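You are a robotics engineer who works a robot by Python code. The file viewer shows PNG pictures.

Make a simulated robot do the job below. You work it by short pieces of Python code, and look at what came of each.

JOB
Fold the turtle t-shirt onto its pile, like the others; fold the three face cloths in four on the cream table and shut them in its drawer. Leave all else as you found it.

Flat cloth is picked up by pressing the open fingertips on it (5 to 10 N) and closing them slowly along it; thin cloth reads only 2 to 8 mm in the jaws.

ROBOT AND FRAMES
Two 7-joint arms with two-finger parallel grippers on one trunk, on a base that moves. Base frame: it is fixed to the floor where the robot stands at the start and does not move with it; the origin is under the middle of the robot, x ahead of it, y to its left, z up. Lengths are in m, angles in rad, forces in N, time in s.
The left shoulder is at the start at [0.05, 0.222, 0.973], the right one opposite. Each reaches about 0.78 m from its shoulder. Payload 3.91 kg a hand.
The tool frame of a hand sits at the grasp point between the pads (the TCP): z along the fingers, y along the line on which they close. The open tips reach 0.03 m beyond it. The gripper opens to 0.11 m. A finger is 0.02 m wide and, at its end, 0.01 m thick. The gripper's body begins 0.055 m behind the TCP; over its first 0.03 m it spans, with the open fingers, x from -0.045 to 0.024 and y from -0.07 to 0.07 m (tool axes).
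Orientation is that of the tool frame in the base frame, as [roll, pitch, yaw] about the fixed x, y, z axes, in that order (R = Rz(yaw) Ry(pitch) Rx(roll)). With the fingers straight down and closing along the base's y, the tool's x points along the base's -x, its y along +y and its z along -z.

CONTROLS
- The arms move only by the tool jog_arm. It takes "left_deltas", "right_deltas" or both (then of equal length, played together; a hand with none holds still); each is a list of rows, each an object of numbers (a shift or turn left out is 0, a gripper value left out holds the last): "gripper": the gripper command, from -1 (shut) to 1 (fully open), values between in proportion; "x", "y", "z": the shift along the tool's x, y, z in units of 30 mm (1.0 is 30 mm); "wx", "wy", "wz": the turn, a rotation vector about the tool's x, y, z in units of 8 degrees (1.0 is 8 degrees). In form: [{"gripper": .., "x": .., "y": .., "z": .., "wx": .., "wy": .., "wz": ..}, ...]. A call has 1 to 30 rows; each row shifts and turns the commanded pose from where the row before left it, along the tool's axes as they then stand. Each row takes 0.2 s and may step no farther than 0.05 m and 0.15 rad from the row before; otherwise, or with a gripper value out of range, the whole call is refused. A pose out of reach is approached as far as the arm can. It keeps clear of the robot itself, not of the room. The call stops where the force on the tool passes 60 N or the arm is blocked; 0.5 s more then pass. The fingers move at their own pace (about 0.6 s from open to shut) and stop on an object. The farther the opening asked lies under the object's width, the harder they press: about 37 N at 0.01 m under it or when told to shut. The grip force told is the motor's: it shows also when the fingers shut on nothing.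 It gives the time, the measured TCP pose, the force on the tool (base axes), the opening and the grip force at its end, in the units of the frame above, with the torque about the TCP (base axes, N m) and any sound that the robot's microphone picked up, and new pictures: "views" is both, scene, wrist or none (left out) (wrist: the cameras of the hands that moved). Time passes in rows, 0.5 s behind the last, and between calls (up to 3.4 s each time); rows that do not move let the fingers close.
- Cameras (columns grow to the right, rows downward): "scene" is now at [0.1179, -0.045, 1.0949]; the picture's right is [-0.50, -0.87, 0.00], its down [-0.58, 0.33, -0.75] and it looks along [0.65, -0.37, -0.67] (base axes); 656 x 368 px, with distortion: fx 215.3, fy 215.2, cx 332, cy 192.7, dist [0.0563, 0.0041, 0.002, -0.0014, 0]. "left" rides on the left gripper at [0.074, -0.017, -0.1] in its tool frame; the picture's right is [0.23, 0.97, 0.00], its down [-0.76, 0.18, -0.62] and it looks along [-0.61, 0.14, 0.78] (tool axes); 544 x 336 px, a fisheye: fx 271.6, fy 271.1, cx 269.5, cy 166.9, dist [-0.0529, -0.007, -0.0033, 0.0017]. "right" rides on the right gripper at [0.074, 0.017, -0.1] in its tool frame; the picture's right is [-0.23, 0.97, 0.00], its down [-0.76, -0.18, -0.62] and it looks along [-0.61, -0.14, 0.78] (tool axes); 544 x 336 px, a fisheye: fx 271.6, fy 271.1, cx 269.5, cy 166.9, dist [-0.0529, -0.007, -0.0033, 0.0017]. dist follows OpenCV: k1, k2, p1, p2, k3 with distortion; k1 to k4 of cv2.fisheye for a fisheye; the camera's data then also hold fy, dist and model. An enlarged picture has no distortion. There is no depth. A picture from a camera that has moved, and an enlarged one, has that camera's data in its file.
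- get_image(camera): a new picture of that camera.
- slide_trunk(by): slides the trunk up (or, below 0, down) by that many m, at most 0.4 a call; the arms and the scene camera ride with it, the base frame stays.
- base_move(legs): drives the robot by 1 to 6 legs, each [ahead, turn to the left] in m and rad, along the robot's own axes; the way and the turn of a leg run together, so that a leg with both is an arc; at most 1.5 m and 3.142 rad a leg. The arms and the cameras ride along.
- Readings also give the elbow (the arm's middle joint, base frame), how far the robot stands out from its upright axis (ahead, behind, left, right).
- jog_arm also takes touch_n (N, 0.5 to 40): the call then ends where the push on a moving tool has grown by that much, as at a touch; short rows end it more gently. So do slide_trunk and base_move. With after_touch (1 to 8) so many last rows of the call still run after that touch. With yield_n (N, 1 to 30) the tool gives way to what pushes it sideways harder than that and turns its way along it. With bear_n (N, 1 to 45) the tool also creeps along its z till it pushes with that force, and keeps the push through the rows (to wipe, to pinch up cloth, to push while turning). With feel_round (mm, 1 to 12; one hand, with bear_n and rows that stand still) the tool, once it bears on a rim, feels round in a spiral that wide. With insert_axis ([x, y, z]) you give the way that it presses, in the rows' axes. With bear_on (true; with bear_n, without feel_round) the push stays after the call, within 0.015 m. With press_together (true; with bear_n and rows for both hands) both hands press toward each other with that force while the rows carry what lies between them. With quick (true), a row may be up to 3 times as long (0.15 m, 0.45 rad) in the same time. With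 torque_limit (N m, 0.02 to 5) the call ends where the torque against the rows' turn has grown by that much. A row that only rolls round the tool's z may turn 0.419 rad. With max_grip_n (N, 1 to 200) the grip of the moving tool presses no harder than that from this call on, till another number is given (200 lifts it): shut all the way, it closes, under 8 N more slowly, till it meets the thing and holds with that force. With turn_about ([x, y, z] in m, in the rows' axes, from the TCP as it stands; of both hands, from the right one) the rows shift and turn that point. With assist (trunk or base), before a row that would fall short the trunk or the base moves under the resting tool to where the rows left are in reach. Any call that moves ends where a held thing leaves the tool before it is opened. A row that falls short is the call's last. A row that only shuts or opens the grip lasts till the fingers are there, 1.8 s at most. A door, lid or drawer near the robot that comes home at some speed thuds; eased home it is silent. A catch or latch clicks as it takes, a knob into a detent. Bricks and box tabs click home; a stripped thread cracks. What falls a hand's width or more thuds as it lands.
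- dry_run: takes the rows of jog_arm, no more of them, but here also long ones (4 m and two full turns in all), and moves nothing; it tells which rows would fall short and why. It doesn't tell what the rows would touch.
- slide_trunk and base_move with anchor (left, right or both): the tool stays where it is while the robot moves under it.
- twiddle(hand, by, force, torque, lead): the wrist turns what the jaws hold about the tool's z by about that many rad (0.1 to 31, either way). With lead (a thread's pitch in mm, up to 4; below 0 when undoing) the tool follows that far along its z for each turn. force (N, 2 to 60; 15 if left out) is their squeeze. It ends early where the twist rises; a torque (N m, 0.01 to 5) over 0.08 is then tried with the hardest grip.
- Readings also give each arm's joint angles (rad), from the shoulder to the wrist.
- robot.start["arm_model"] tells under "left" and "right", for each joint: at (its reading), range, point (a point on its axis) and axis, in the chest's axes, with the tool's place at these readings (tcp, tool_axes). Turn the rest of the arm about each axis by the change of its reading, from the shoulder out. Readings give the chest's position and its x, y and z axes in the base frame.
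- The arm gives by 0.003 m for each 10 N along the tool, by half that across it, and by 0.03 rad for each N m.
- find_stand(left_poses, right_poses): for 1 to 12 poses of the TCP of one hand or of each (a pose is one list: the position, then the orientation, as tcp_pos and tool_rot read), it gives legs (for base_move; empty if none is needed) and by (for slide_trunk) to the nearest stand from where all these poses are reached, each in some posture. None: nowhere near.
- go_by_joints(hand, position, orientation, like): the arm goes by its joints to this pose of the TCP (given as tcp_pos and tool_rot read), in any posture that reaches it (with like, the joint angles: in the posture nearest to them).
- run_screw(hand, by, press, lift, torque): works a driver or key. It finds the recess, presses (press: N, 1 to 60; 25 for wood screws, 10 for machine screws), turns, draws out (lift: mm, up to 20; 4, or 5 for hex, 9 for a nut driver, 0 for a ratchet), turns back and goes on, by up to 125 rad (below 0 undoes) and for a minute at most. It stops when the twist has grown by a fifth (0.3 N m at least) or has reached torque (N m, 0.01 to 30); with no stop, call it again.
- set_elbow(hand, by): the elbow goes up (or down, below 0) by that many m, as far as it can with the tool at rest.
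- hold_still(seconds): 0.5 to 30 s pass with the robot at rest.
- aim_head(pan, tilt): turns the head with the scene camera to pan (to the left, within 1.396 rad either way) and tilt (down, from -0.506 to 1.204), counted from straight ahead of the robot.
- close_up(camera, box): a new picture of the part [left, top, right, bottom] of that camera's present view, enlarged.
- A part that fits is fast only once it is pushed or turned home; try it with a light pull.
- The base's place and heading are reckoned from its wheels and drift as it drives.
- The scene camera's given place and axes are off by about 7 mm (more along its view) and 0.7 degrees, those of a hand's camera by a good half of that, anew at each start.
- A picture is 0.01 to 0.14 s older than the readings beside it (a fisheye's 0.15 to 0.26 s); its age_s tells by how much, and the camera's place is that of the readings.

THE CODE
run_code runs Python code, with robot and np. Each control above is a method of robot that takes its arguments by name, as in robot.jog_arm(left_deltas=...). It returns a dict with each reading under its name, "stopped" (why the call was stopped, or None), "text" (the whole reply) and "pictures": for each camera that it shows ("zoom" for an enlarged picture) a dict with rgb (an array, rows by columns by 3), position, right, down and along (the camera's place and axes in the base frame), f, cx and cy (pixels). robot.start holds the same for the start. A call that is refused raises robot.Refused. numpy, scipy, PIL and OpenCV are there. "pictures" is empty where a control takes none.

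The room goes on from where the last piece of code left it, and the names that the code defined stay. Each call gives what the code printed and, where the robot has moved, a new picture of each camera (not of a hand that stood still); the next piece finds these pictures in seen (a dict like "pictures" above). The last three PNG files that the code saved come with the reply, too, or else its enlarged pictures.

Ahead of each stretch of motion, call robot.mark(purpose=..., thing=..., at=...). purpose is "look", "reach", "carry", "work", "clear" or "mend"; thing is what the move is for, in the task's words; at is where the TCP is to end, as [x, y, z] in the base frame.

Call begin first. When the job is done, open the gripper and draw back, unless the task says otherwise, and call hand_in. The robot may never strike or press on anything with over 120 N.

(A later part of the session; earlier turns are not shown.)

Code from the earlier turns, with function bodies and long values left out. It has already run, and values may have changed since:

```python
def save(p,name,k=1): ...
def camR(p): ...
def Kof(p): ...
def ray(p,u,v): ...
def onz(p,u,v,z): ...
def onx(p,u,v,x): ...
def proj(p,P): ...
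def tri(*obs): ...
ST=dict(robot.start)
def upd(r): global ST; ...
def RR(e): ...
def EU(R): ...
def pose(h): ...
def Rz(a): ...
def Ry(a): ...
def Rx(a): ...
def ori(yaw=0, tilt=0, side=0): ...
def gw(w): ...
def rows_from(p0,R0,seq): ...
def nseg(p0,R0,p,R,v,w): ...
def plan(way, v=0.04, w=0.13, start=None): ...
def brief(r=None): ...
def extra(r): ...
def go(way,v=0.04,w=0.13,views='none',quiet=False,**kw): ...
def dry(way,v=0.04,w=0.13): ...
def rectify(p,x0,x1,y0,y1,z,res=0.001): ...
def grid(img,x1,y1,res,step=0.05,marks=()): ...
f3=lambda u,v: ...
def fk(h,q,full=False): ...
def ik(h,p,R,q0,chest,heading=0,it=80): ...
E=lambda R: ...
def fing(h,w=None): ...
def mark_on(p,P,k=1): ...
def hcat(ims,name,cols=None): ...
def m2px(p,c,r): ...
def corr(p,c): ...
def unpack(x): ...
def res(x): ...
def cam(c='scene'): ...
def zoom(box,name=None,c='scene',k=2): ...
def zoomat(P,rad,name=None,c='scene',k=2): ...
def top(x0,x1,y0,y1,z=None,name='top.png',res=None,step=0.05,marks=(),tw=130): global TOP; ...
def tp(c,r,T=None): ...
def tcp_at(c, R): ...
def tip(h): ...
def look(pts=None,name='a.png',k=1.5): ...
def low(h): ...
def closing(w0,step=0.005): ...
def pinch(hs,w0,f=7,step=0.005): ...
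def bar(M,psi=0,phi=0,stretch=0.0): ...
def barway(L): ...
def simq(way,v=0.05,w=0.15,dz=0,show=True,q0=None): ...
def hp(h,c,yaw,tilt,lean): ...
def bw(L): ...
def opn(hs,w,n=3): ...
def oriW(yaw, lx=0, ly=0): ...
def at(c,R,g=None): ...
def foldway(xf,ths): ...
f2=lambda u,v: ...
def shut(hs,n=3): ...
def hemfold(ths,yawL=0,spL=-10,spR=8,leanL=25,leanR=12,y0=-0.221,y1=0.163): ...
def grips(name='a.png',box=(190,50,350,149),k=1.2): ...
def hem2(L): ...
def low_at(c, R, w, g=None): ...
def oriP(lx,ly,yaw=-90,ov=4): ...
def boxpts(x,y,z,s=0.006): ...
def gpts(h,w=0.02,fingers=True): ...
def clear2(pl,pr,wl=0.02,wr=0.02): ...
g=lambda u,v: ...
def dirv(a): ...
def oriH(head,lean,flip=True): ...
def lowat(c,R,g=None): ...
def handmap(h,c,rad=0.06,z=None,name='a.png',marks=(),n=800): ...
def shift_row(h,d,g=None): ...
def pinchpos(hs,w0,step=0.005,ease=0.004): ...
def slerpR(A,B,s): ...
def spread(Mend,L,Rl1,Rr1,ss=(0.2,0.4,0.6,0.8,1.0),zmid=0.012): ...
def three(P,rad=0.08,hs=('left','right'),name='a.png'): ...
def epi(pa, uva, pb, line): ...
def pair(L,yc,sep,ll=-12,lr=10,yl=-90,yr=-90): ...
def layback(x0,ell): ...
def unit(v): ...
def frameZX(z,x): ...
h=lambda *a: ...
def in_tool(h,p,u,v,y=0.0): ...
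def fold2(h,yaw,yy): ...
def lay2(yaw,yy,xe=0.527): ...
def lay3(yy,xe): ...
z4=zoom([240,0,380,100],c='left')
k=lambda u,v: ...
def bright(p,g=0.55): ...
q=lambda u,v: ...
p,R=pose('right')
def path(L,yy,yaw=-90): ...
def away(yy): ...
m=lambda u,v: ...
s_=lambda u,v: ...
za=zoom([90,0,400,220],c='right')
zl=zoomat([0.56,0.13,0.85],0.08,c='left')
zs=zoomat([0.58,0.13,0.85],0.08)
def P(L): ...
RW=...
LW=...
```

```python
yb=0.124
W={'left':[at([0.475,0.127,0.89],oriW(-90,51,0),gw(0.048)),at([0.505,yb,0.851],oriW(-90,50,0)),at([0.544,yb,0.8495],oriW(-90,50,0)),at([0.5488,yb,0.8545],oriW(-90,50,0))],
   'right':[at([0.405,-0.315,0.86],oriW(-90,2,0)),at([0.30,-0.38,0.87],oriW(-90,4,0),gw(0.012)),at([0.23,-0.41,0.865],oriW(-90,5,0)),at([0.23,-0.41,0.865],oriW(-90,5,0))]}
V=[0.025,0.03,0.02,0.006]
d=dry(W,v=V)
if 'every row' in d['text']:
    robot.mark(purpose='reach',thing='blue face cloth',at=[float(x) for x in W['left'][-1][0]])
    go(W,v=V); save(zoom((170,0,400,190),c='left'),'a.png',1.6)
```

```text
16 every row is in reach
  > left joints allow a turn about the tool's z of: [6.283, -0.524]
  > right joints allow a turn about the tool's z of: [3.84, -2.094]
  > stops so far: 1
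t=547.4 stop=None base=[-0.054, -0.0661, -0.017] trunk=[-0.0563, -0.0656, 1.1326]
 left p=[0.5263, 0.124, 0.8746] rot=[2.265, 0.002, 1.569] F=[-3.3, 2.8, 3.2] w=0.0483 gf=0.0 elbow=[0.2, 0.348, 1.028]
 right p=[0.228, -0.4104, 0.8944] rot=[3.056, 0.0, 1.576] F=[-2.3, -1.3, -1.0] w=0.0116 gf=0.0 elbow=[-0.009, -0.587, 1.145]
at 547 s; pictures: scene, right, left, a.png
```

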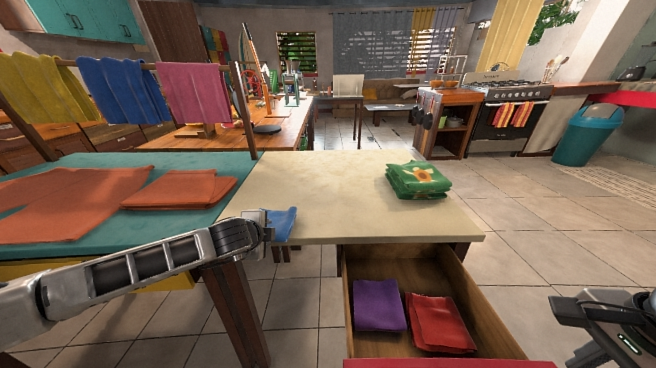

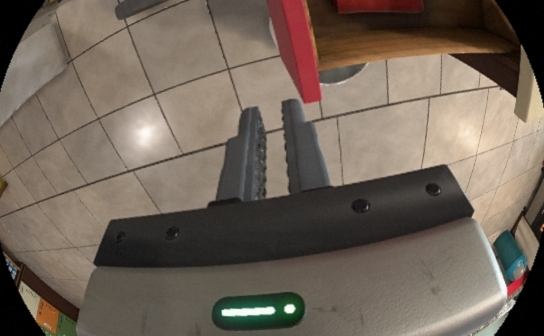

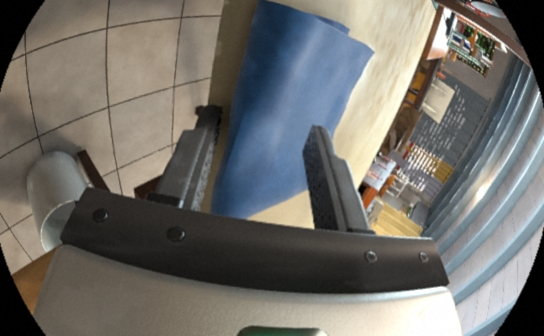

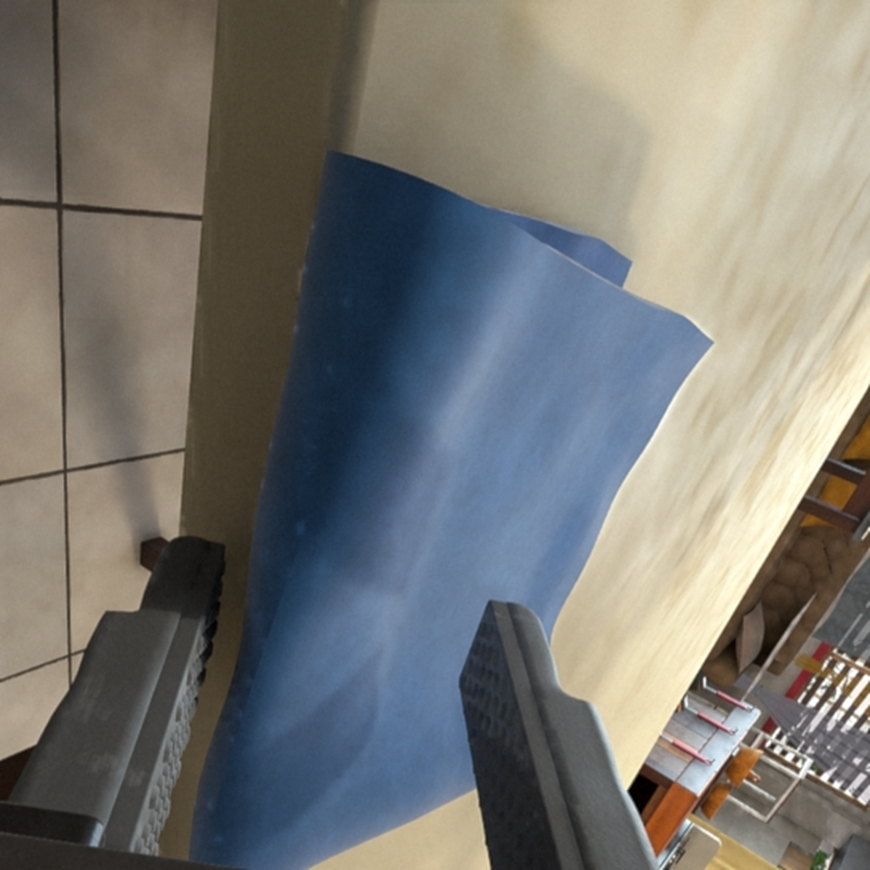

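```python
rows=[{'gripper':gw(0.034)},shift_row('left',[0.004,0,0.002]),{'gripper':-1.0},{},{}]
r=upd(robot.jog_arm(left_deltas=rows)); extra(r); brief(r); save(zoom((170,0,400,190),c='left'),'a.png',1.6)
```

```text
> left joints allow a turn about the tool's z of: [6.283, -0.524]
  > stops so far: 1
t=549.0 stop=None base=[-0.054, -0.0661, -0.017] trunk=[-0.0563, -0.0656, 1.1326]
 left p=[0.5294, 0.124, 0.8761] rot=[2.267, 0.002, 1.567] F=[-2.8, 3.5, 2.3] w=0.0095 gf=36.9 elbow=[0.201, 0.347, 1.028]
 right p=[0.2282, -0.4104, 0.8945] rot=[3.054, 0.0, 1.576] F=[-2.3, -1.3, -1.0] w=0.0116 gf=0.1 elbow=[-0.009, -0.587, 1.145]
at 549 s; pictures: scene, left, a.png
```

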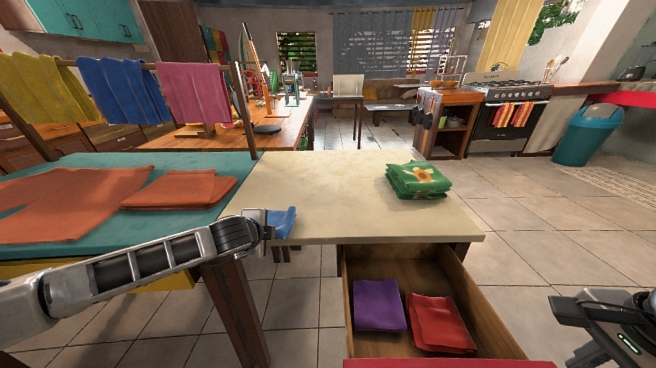

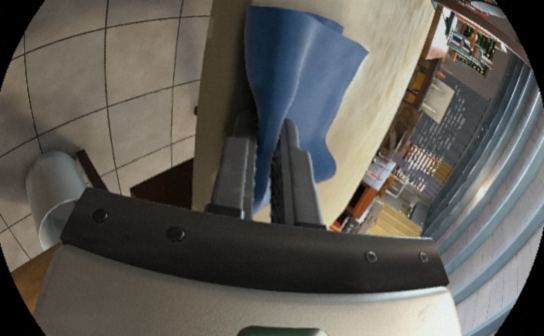

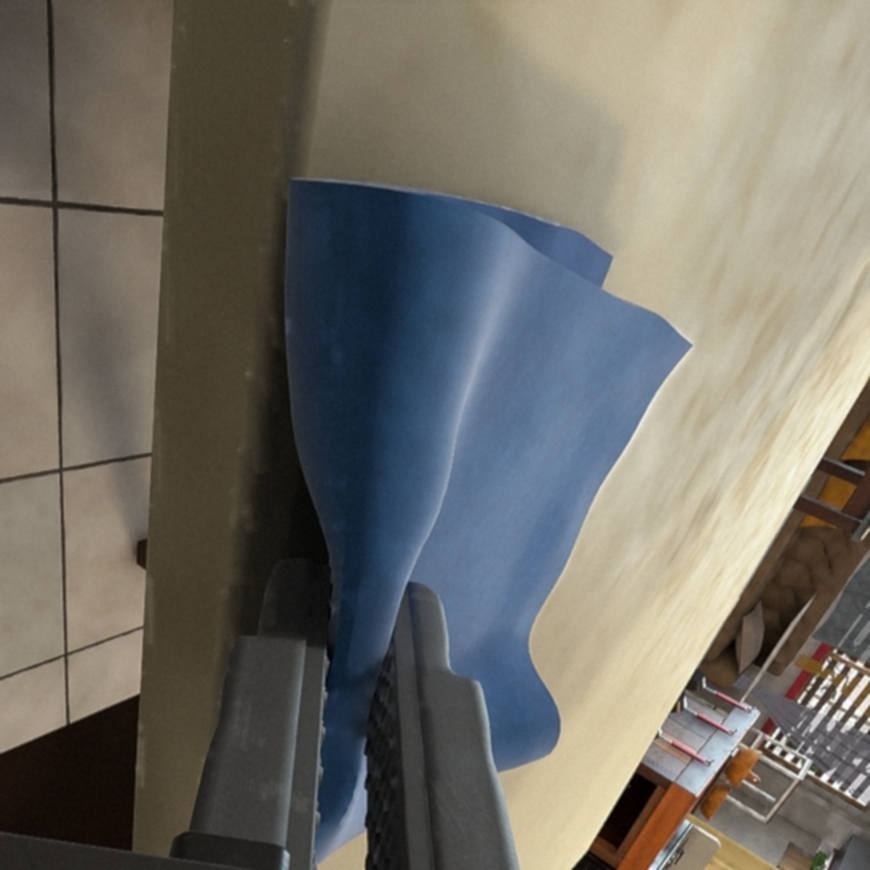

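```python
LW=P([(0.555,0.12,0.90,44,0,0),(0.565,0.07,0.968,22,0,0),(0.525,-0.06,0.985,14,-2,0),(0.485,-0.16,0.955,12,-5,0),(0.493,-0.178,0.862,12,-6,0)])
LW2=P([(0.517,-0.178,0.832,16,-8,0),(0.508,-0.178,0.81,20,-7,0),(0.475,-0.178,0.79,28,-4,0),(0.44,-0.178,0.765,33,-2,0),(0.405,-0.178,0.74,28,0,0),(0.385,-0.178,0.725,21,0,0)])
d=dry({'left':LW+LW2},v=0.035,w=0.13)
if 'every row' in d['text']:
    robot.mark(purpose='carry',thing='blue face cloth into the drawer',at=[float(x) for x in LW2[-1][0]])
    go({'left':LW},v=0.022,w=0.1)
    zs=zoomat([0.47,-0.18,0.77],0.11); z3=zoom([130,0,400,220],c='left'); hcat([mark_on(bright(z,0.7),[[0,0,0]],1.4) for z in(zs,z3)],'a.png'); print(tip('left'))
```

```text
26 every row is in reach
  > left joints allow a turn about the tool's z of: [5.585, -0.349]
  > stops so far: 1
t=554.6 stop=None base=[-0.054, -0.0661, -0.017] trunk=[-0.0562, -0.0656, 1.1324]
 left p=[0.4884, -0.1758, 0.8902] rot=[2.93, 0.099, 1.574] F=[0.4, 1.7, 1.6] w=0.0089 gf=36.9 elbow=[0.278, 0.075, 1.072]
 right p=[0.2282, -0.4105, 0.8945] rot=[3.056, 0.0, 1.576] F=[-2.8, -1.2, -0.8] w=0.0116 gf=0.1 elbow=[-0.009, -0.587, 1.144]
[ 0.4947 -0.1787  0.861 ]
at 555 s; pictures: scene, left, a.png
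```

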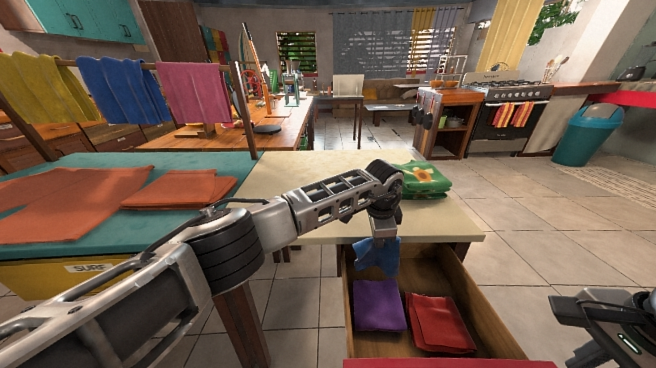

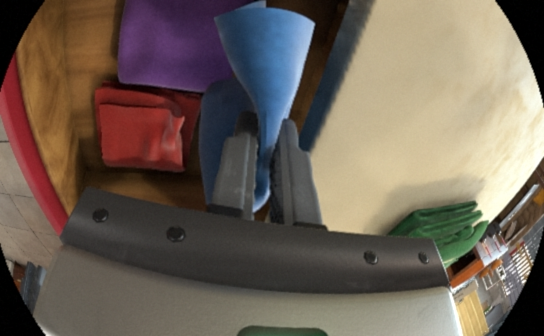

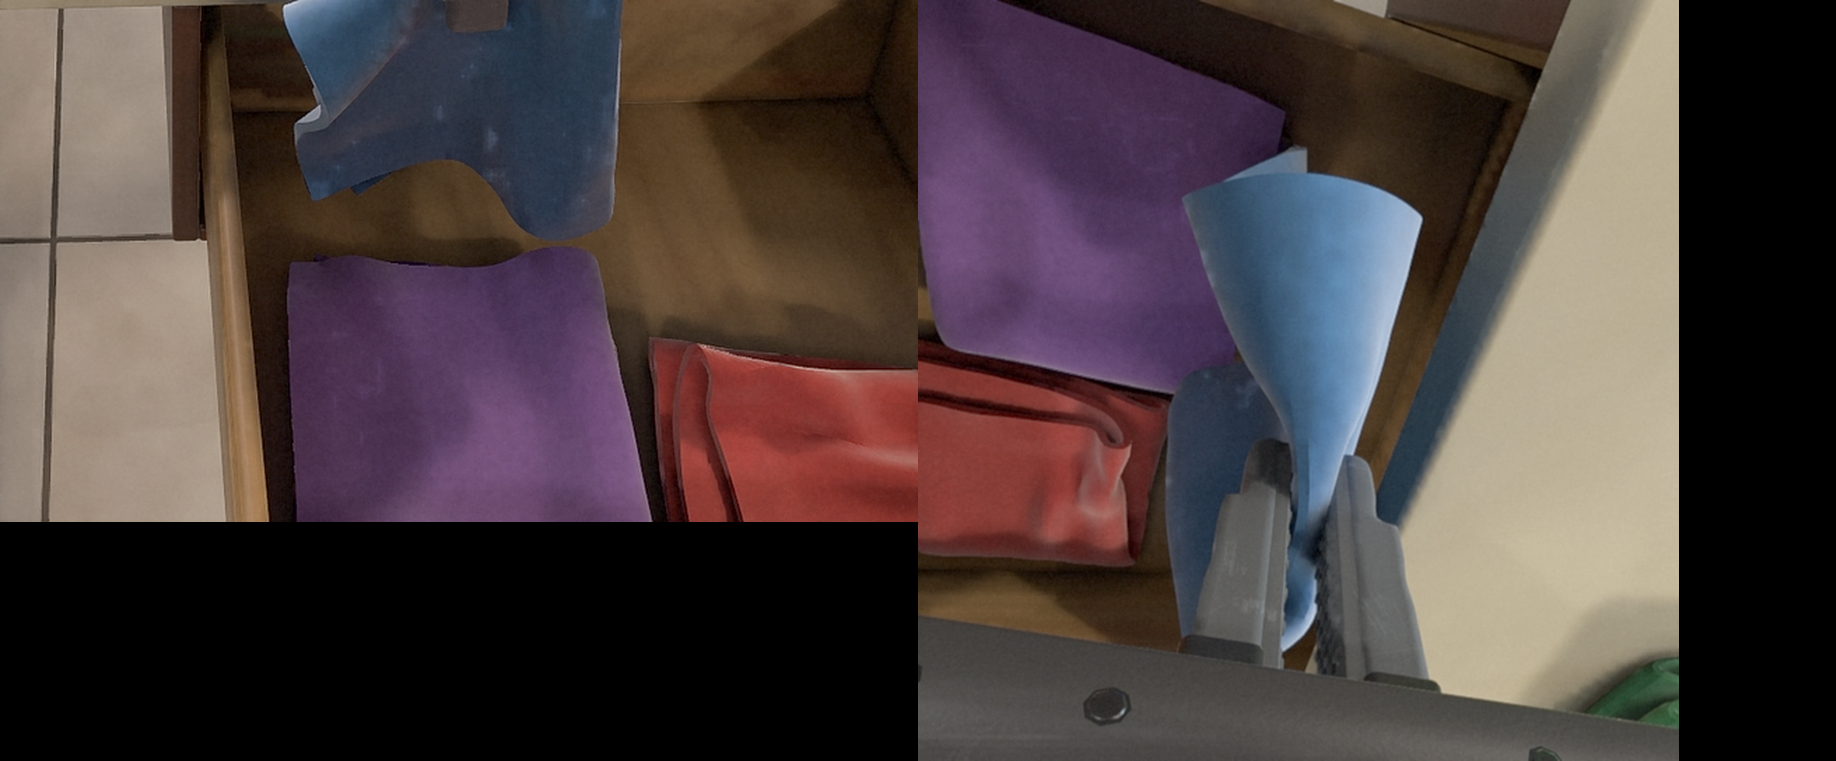

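```python
import inspect
print(tip('left'),tip('right'))
d=dry({'left':LW2}); print(d['text'][:500])
print(LW2)
```

```text
[ 0.4947 -0.1787  0.861 ] [ 0.2308 -0.4105  0.8646]
9 every row is in reach
every row is in reach
[(array([ 0.5087, -0.174 ,  0.8606]), array([[-0.    ,  0.9613,  0.2756],
       [ 0.9903,  0.0384, -0.1338],
       [-0.1392,  0.273 , -0.9519]]), None), (array([ 0.4977, -0.1746,  0.838 ]), array([[-0.    ,  0.9397,  0.342 ],
       [ 0.9925,  0.0417, -0.1145],
       [-0.1219,  0.3395, -0.9327]]), None), (array([ 0.4609, -0.1762,  0.8164]), array([[-0.    ,  0.8829,  0.4695],
       [ 0.9976,  0.0327, -0.0616],
       [-0.0698,  0.4683, -0.8808]]), None), (array([ 0.4237, -0.1771,  0.7901]), array([[-0.    ,  0.8387,  0.5446],
       [ 0.9994,  0.019 , -0.0293],
       [-0.0349,  0.5443, -0.8382]]), None), (array([ 0.3909, -0.178 ,  0.7665]), array([[-0.    ,  0.8829,  0.4695],
       [ 1.    ,  0.    ,  0.    ],
       [-0.    ,  0.4695, -0.8829]]), None), (array([ 0.3742, -0.178 ,  0.753 ]), array([[-0.    ,  0.9336,  0.3584],
       [ 1.    ,  0.    ,  0.    ],
       [-0.    ,  0.3584, -0.9336]]), None)]
at 555 s; pictures: scene
```

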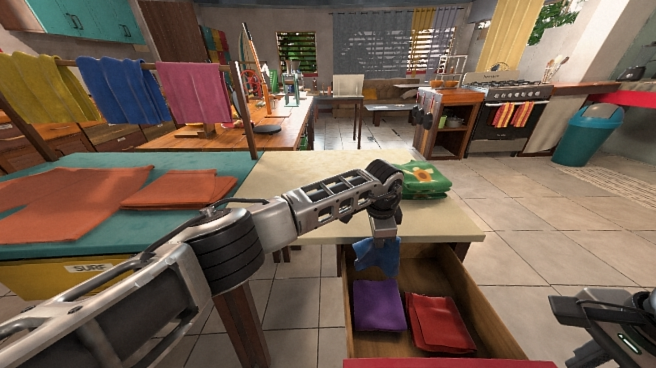

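```python
zoomat((0.46,-0.2,0.78),0.12,'a.png')
p=cam('left'); save(p['rgb'],'b.png') if 'save' in globals() else None
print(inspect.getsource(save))
```

```text
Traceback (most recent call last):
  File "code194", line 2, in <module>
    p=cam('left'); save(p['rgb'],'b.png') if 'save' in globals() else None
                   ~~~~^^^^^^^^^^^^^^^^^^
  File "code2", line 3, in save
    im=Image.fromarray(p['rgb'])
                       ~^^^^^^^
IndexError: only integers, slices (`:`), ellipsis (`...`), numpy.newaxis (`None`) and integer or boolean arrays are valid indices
at 555 s; pictures: a.png
```

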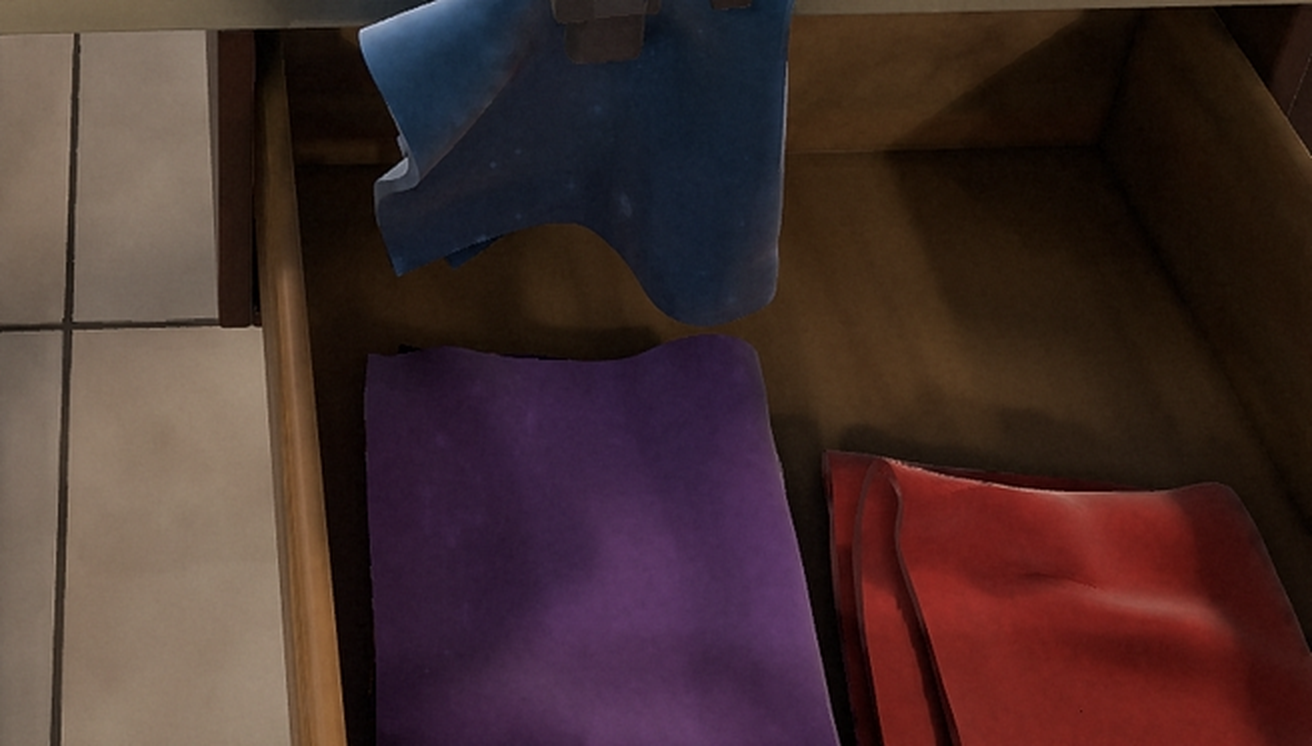

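```python
look(name='b.png',k=1.5)
zoomat((0.49,-0.18,0.79),0.13,'c.png',c='right')
```

```text
at 555 s; pictures: b.png, c.png
```

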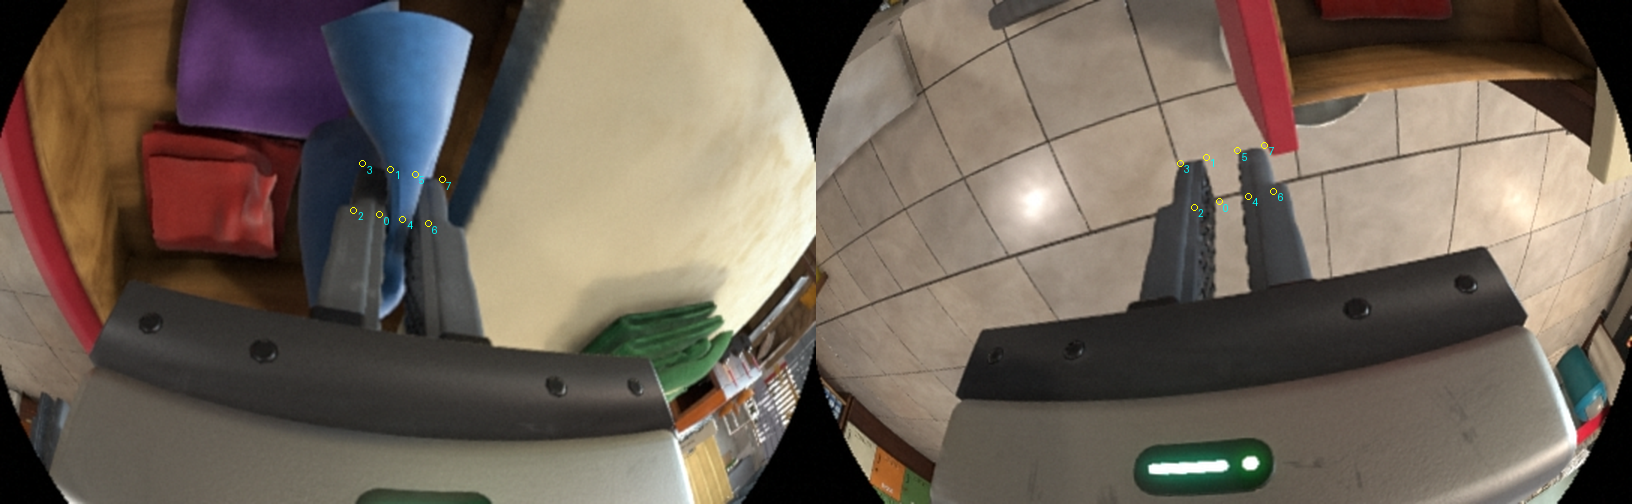

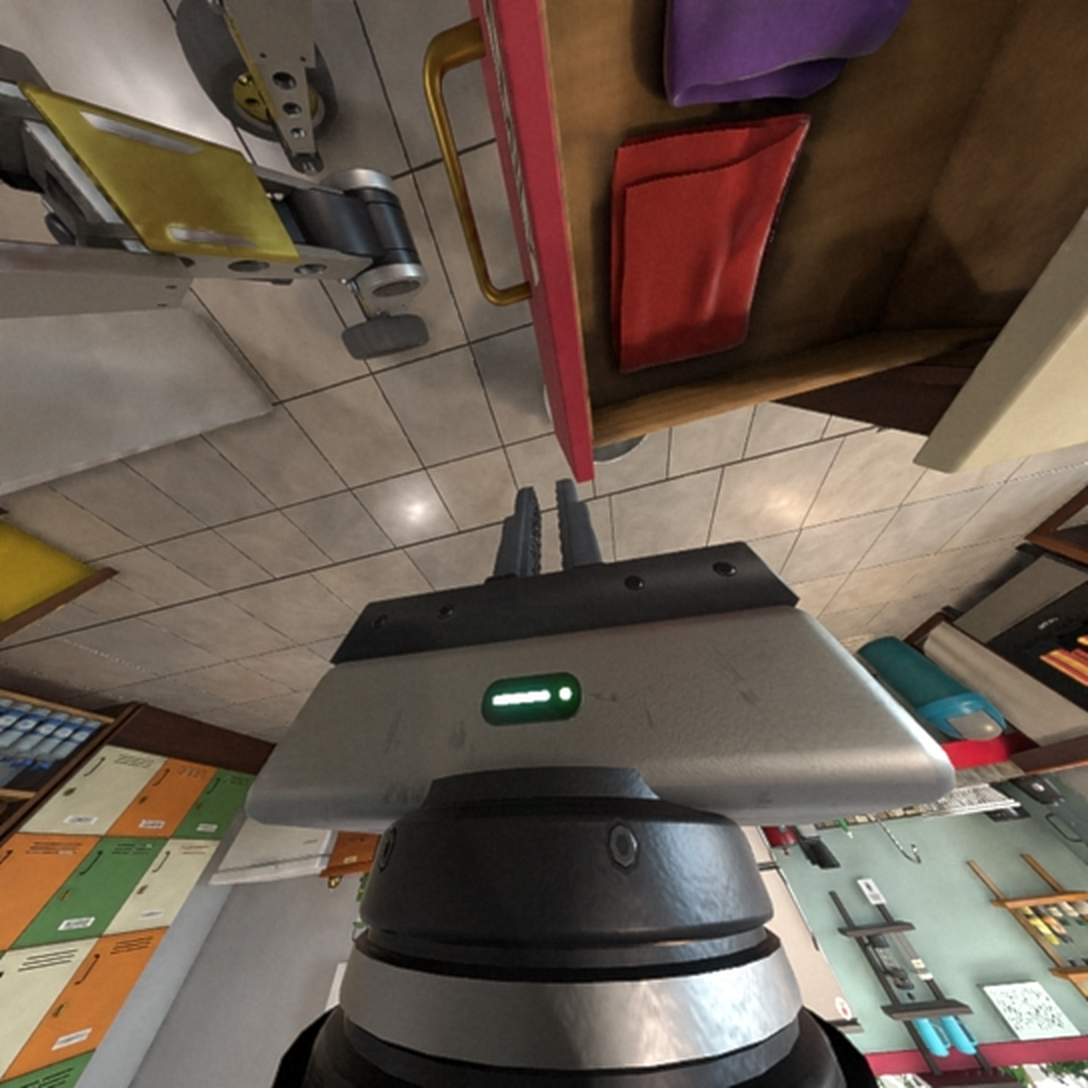

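```python
robot.mark(purpose='carry',thing='blue face cloth',at=[0.374,-0.178,0.753])
r=go({'left':LW2[:3]},v=0.013,w=0.1)
print(tip('left'))
zoomat((0.46,-0.2,0.76),0.12,'a.png')
save(bright(cam('left'),0.7),'b.png',2)
```

```text
> left joints allow a turn about the tool's z of: [6.109, -0.349]
  > stops so far: 1
t=557.2 stop=None base=[-0.054, -0.0661, -0.017] trunk=[-0.0563, -0.0656, 1.1324]
 left p=[0.4597, -0.1757, 0.8171] rot=[2.655, 0.08, 1.571] F=[-1.1, 3.0, 1.3] w=0.0089 gf=37.4 elbow=[0.271, 0.105, 1.025]
 right p=[0.2282, -0.4104, 0.8945] rot=[3.056, 0.0, 1.576] F=[-2.9, -1.3, -0.8] w=0.0116 gf=0.1 elbow=[-0.009, -0.587, 1.144]
[ 0.4737 -0.1778  0.7907]
at 558 s; pictures: scene, left, a.png, b.png
```

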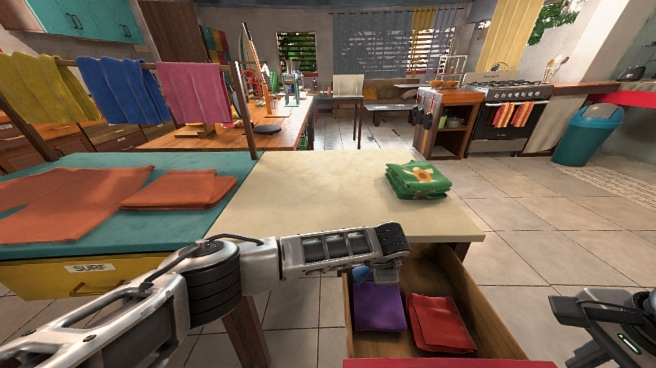

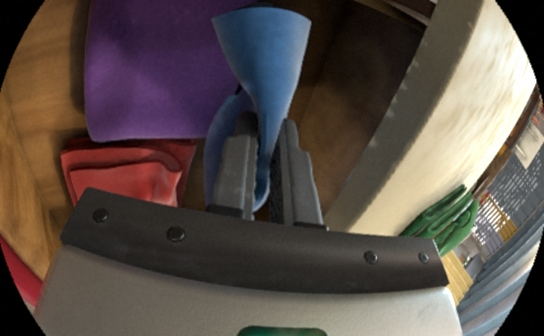

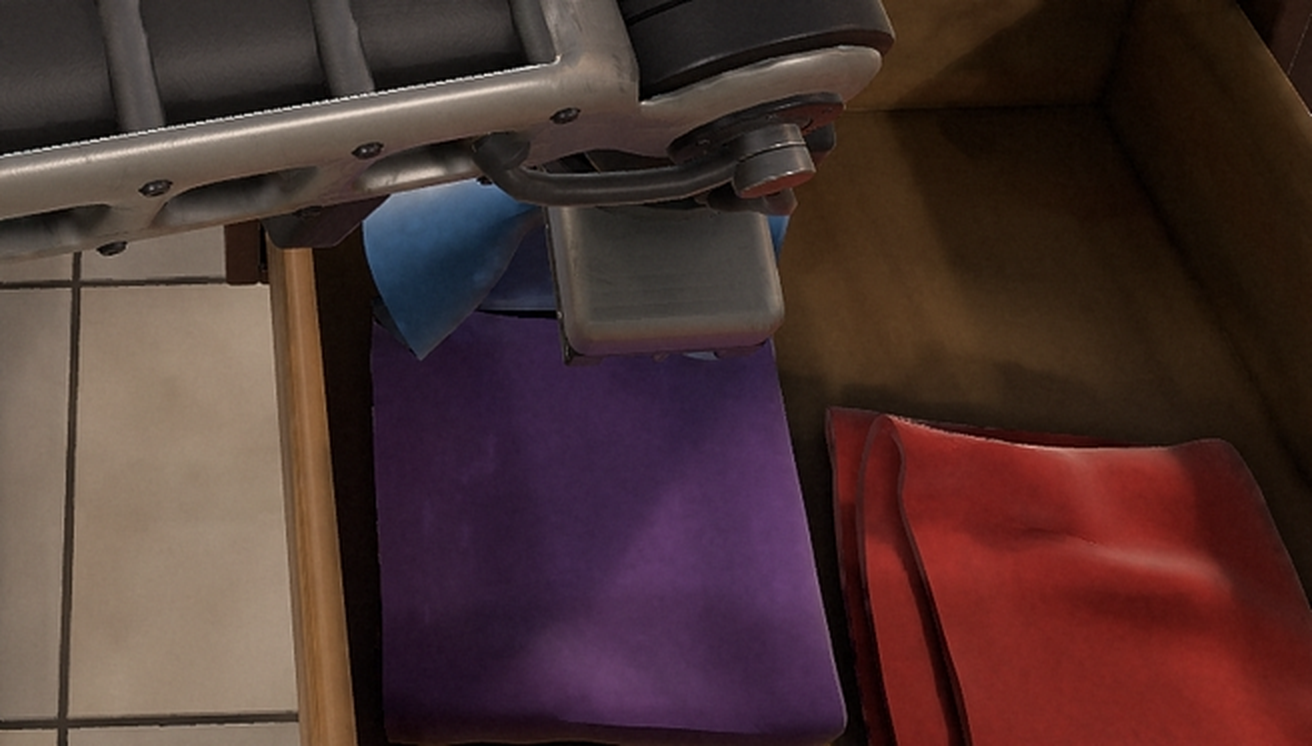

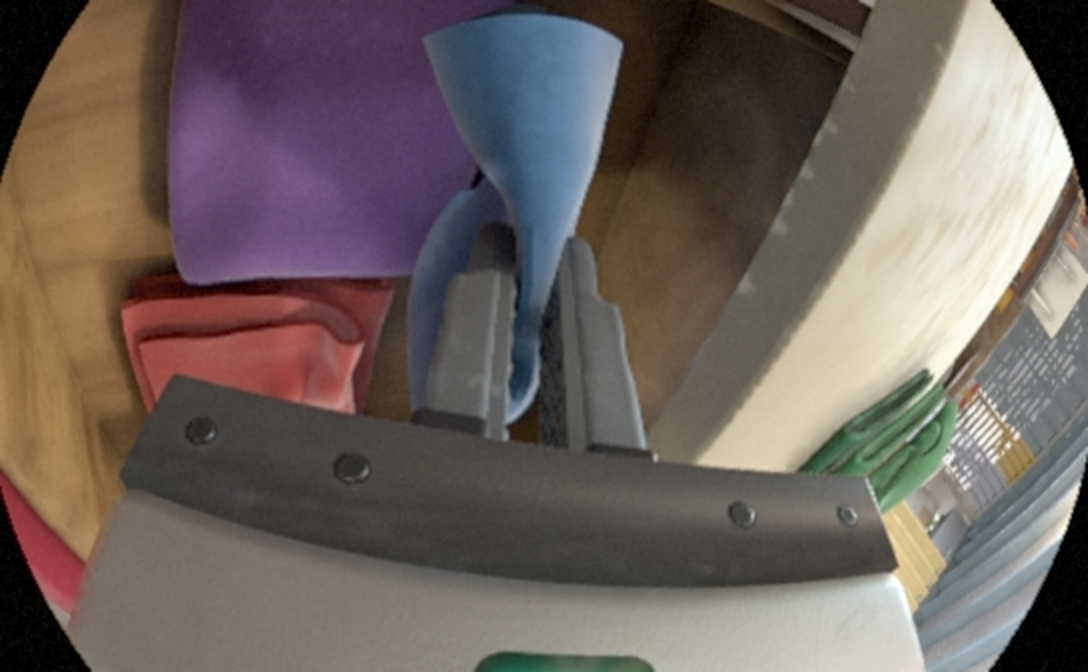

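```python
z=zoom([170,60,330,230],None,'left',1)
z=robot.close_up(camera='left',box=[150,50,350,230])['pictures']['zoom']
save(bright(z,0.6),'a.png',1)
z2=robot.close_up(camera='scene',box=[345,255,425,305])['pictures']['zoom']
save(bright(z2,0.6),'b.png',1.6)
print(z['rgb'].shape,z2['rgb'].shape)
```

```text
(544, 544, 3) (373, 656, 3)
at 558 s; pictures: a.png, b.png
```

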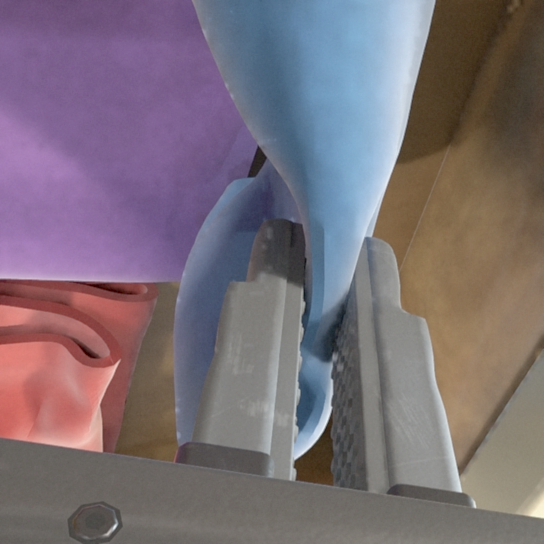

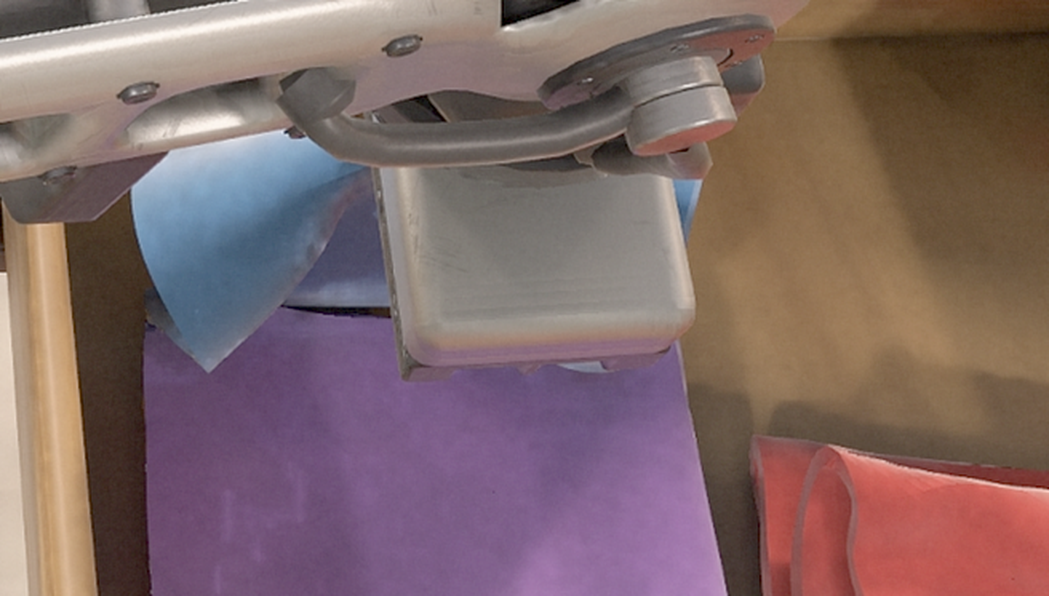

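```python
W=LW2[3:5]
d=dry({'left':W},v=0.013,w=0.1)
r=go({'left':W},v=0.013,w=0.1)
print(tip('left'))
z=robot.close_up(camera='left',box=[120,0,420,230])['pictures']['zoom']
save(bright(z,0.6),'a.png',1.6)
z2=robot.close_up(camera='scene',box=[335,255,435,345])['pictures']['zoom']
save(bright(z2,0.6),'b.png',1.6)
```

```text
8 every row is in reach
  > left joints allow a turn about the tool's z of: [6.283, 0.0]
  > stops so far: 1
t=559.6 stop=None base=[-0.054, -0.0661, -0.017] trunk=[-0.0563, -0.0656, 1.1323]
 left p=[0.391, -0.1779, 0.7663] rot=[2.651, -0.003, 1.572] F=[-0.2, 3.7, 3.2] w=0.0089 gf=37.1 elbow=[0.237, 0.101, 0.963]
 right p=[0.2282, -0.4104, 0.8945] rot=[3.056, 0.0, 1.576] F=[-2.9, -1.4, -1.2] w=0.0116 gf=0.1 elbow=[-0.009, -0.587, 1.144]
[ 0.4051 -0.1778  0.7398]
at 560 s; pictures: scene, left, a.png, b.png
```

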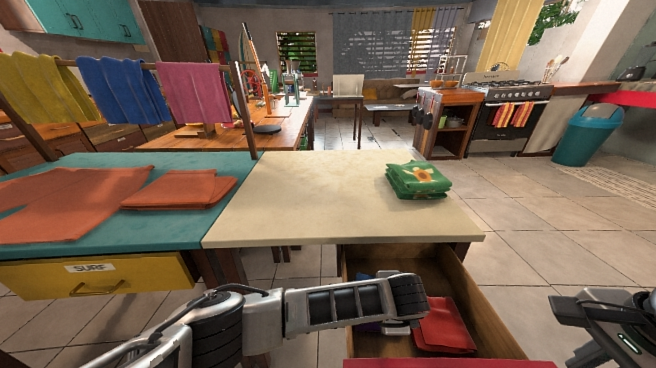

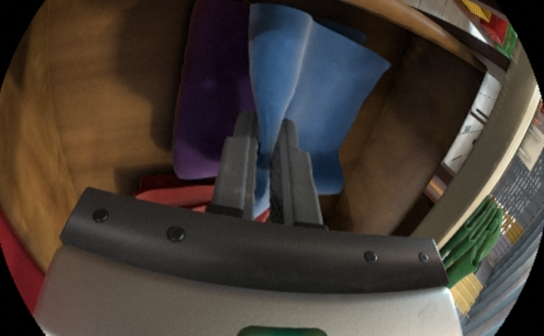

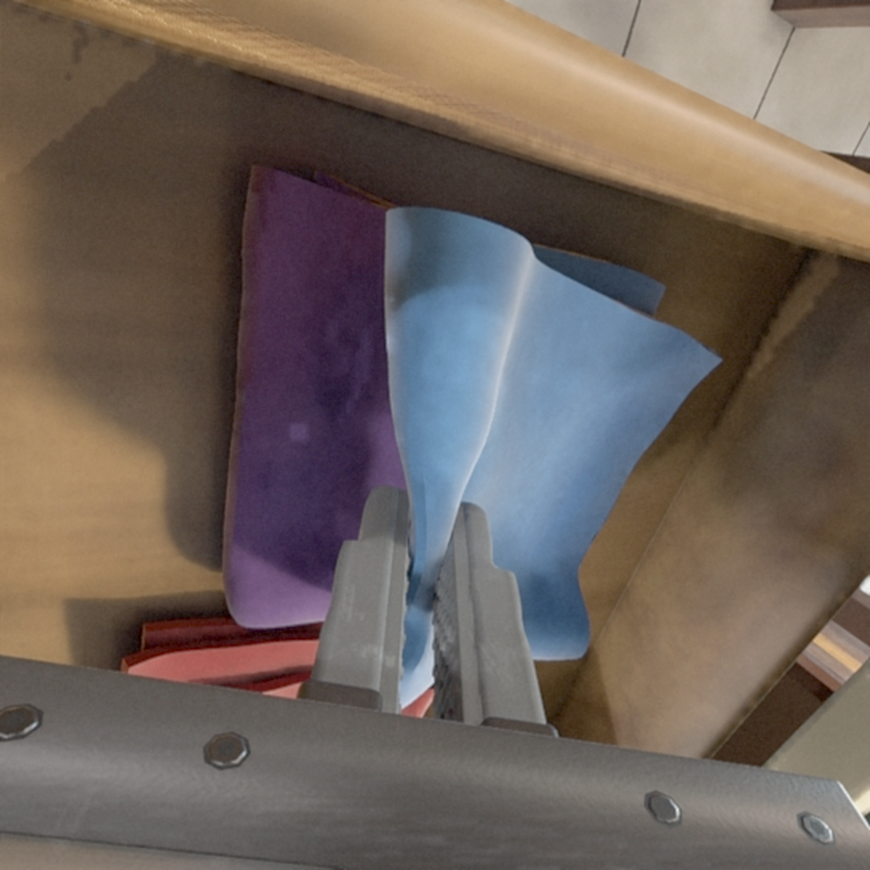

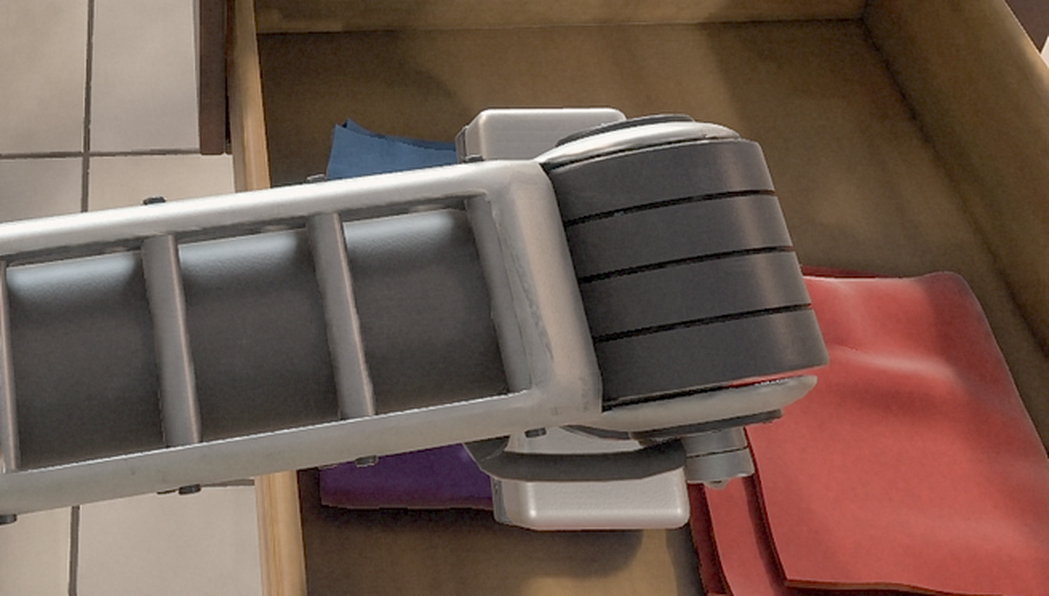

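```python
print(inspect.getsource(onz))
for uv in [(720,360),(665,288),(585,655),(252,166),(235,620),(388,210)]:
    print(uv,[onz(z,[(uv[0]/1.6,uv[1]/1.6)],zz).round(3) for zz in (0.70,0.715)])
print(onz(z2,[(347/1.6,120/1.6),(335/1.6,126/1.6)],0.71))
```

```text
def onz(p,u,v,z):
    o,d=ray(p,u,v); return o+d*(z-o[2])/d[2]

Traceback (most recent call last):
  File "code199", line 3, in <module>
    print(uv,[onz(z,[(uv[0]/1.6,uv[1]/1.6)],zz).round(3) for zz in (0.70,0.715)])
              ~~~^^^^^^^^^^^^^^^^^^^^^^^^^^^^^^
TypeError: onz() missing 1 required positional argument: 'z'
at 560 s; pictures: none, as the robot has not moved
```

```python
for uv in [(720,360),(665,288),(585,655),(252,166),(235,620),(388,210)]:
    print(uv,[onz(z,uv[0]/1.6,uv[1]/1.6,zz).round(3) for zz in (0.70,0.715)])
print(onz(z2,347/1.6,120/1.6,0.71),onz(z2,335/1.6,126/1.6,0.71))
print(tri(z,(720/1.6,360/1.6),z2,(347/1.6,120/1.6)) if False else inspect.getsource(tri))
```

```text
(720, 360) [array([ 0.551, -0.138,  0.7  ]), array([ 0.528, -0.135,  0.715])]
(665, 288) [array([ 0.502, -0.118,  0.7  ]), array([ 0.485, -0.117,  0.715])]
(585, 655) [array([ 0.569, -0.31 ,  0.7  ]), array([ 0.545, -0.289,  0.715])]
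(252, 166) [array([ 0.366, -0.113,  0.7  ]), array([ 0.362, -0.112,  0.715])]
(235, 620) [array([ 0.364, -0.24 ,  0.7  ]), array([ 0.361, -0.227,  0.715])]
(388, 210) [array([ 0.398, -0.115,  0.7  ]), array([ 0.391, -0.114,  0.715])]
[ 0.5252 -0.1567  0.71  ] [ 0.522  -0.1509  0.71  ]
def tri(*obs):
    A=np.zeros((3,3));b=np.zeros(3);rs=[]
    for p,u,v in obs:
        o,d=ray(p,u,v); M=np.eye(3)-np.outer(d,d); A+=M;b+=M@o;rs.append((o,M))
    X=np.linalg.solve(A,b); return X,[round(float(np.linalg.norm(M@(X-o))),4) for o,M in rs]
at 560 s; pictures: none, as the robot has not moved
```

```python
r=go({'left':LW2[5:]},v=0.013,w=0.1)
print(tip('left'))
robot.mark(purpose='clear',thing='blue face cloth',at=[0.35,-0.178,0.80])
r=opn(['left'],0.03,3); brief(r)
z=robot.close_up(camera='left',box=[120,0,420,230])['pictures']['zoom']
save(bright(z,0.6),'a.png',1.6)
```

```text
> left joints allow a turn about the tool's z of: [6.283, -0.175]
  > stops so far: 1
t=560.7 stop=None base=[-0.054, -0.0661, -0.017] trunk=[-0.0563, -0.0656, 1.1323]
 left p=[0.3741, -0.1784, 0.7529] rot=[2.77, -0.005, 1.569] F=[1.8, 1.4, 2.2] w=0.0089 gf=37.2 elbow=[0.232, 0.099, 0.957]
 right p=[0.2282, -0.4104, 0.8945] rot=[3.054, 0.0, 1.576] F=[-2.9, -1.4, -1.1] w=0.0116 gf=0.0 elbow=[-0.009, -0.587, 1.144]
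[ 0.385  -0.1783  0.7249]
t=561.8 stop=None base=[-0.054, -0.0661, -0.017] trunk=[-0.0563, -0.0656, 1.1323]
 left p=[0.3746, -0.1783, 0.7531] rot=[2.782, -0.005, 1.569] F=[2.4, 2.2, 1.7] w=0.0297 gf=0.0 elbow=[0.232, 0.098, 0.958]
 right p=[0.2282, -0.4104, 0.8945] rot=[3.054, 0.0, 1.576] F=[-2.8, -1.4, -1.1] w=0.0116 gf=0.1 elbow=[-0.009, -0.587, 1.144]
at 562 s; pictures: scene, left, a.png
```

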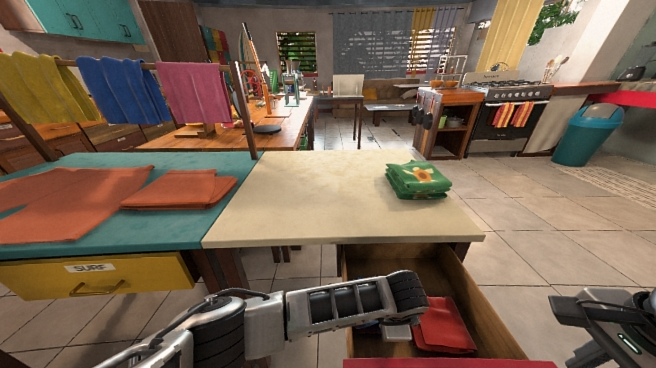

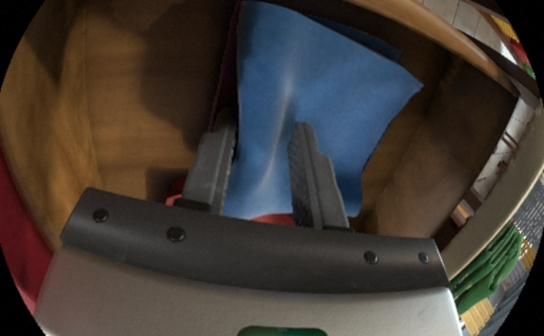

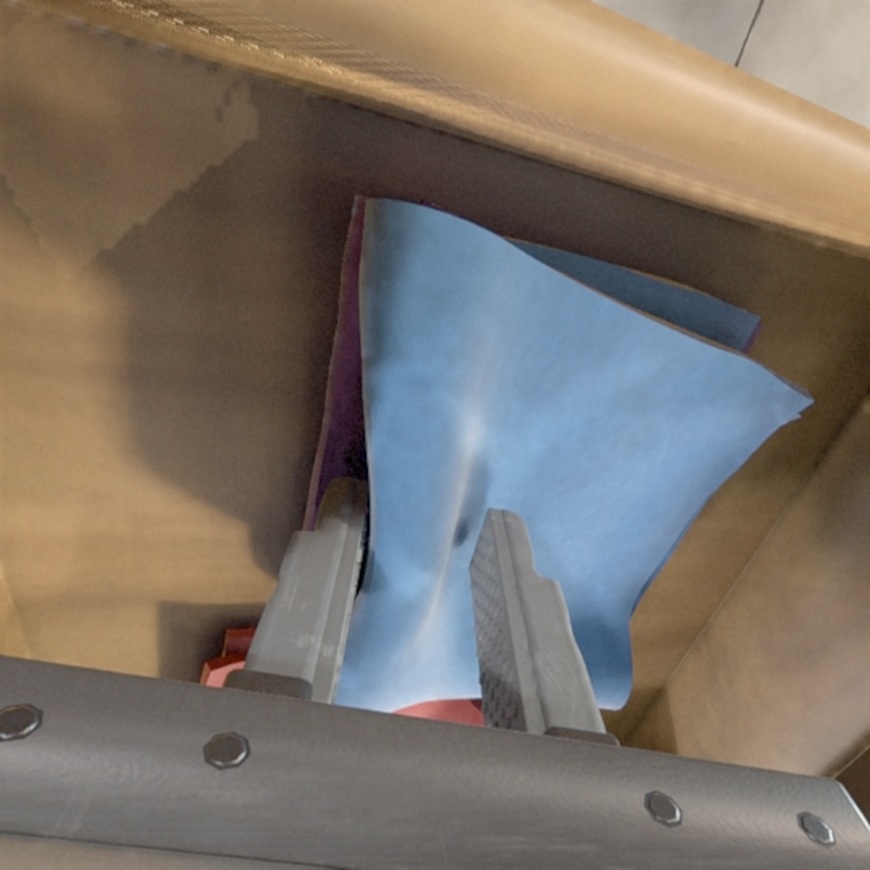

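```python
W=P([(0.376,-0.178,0.728,16,0,0),(0.371,-0.178,0.745,12,0,0),(0.372,-0.178,0.79,12,0,0),(0.38,-0.16,0.85,15,0,0)])
d=dry({'left':W},v=0.025,w=0.1)
if 'every row' in d['text']:
    robot.mark(purpose='clear',thing='blue face cloth',at=list(W[-1][0]))
    r=go({'left':W},v=0.025,w=0.1)
    z=robot.close_up(camera='left',box=[140,40,420,260])['pictures']['zoom']
    save(bright(z,0.6),'a.png',1.8)
    z2=robot.close_up(camera='scene',box=[335,260,495,365])['pictures']['zoom']
    save(bright(z2,0.6),'b.png',1.8)
```

```text
7 every row is in reach
  > left joints allow a turn about the tool's z of: [6.109, -0.349]
  > stops so far: 1
t=563.7 stop=None base=[-0.054, -0.0661, -0.017] trunk=[-0.0563, -0.0656, 1.1323]
 left p=[0.3719, -0.1597, 0.8791] rot=[2.878, -0.002, 1.576] F=[-1.0, 1.5, 1.6] w=0.0297 gf=0.1 elbow=[0.262, 0.115, 1.002]
 right p=[0.2282, -0.4104, 0.8945] rot=[3.056, 0.0, 1.576] F=[-2.8, -1.4, -1.1] w=0.0116 gf=0.1 elbow=[-0.009, -0.587, 1.144]
at 564 s; pictures: scene, left, a.png, b.png
```

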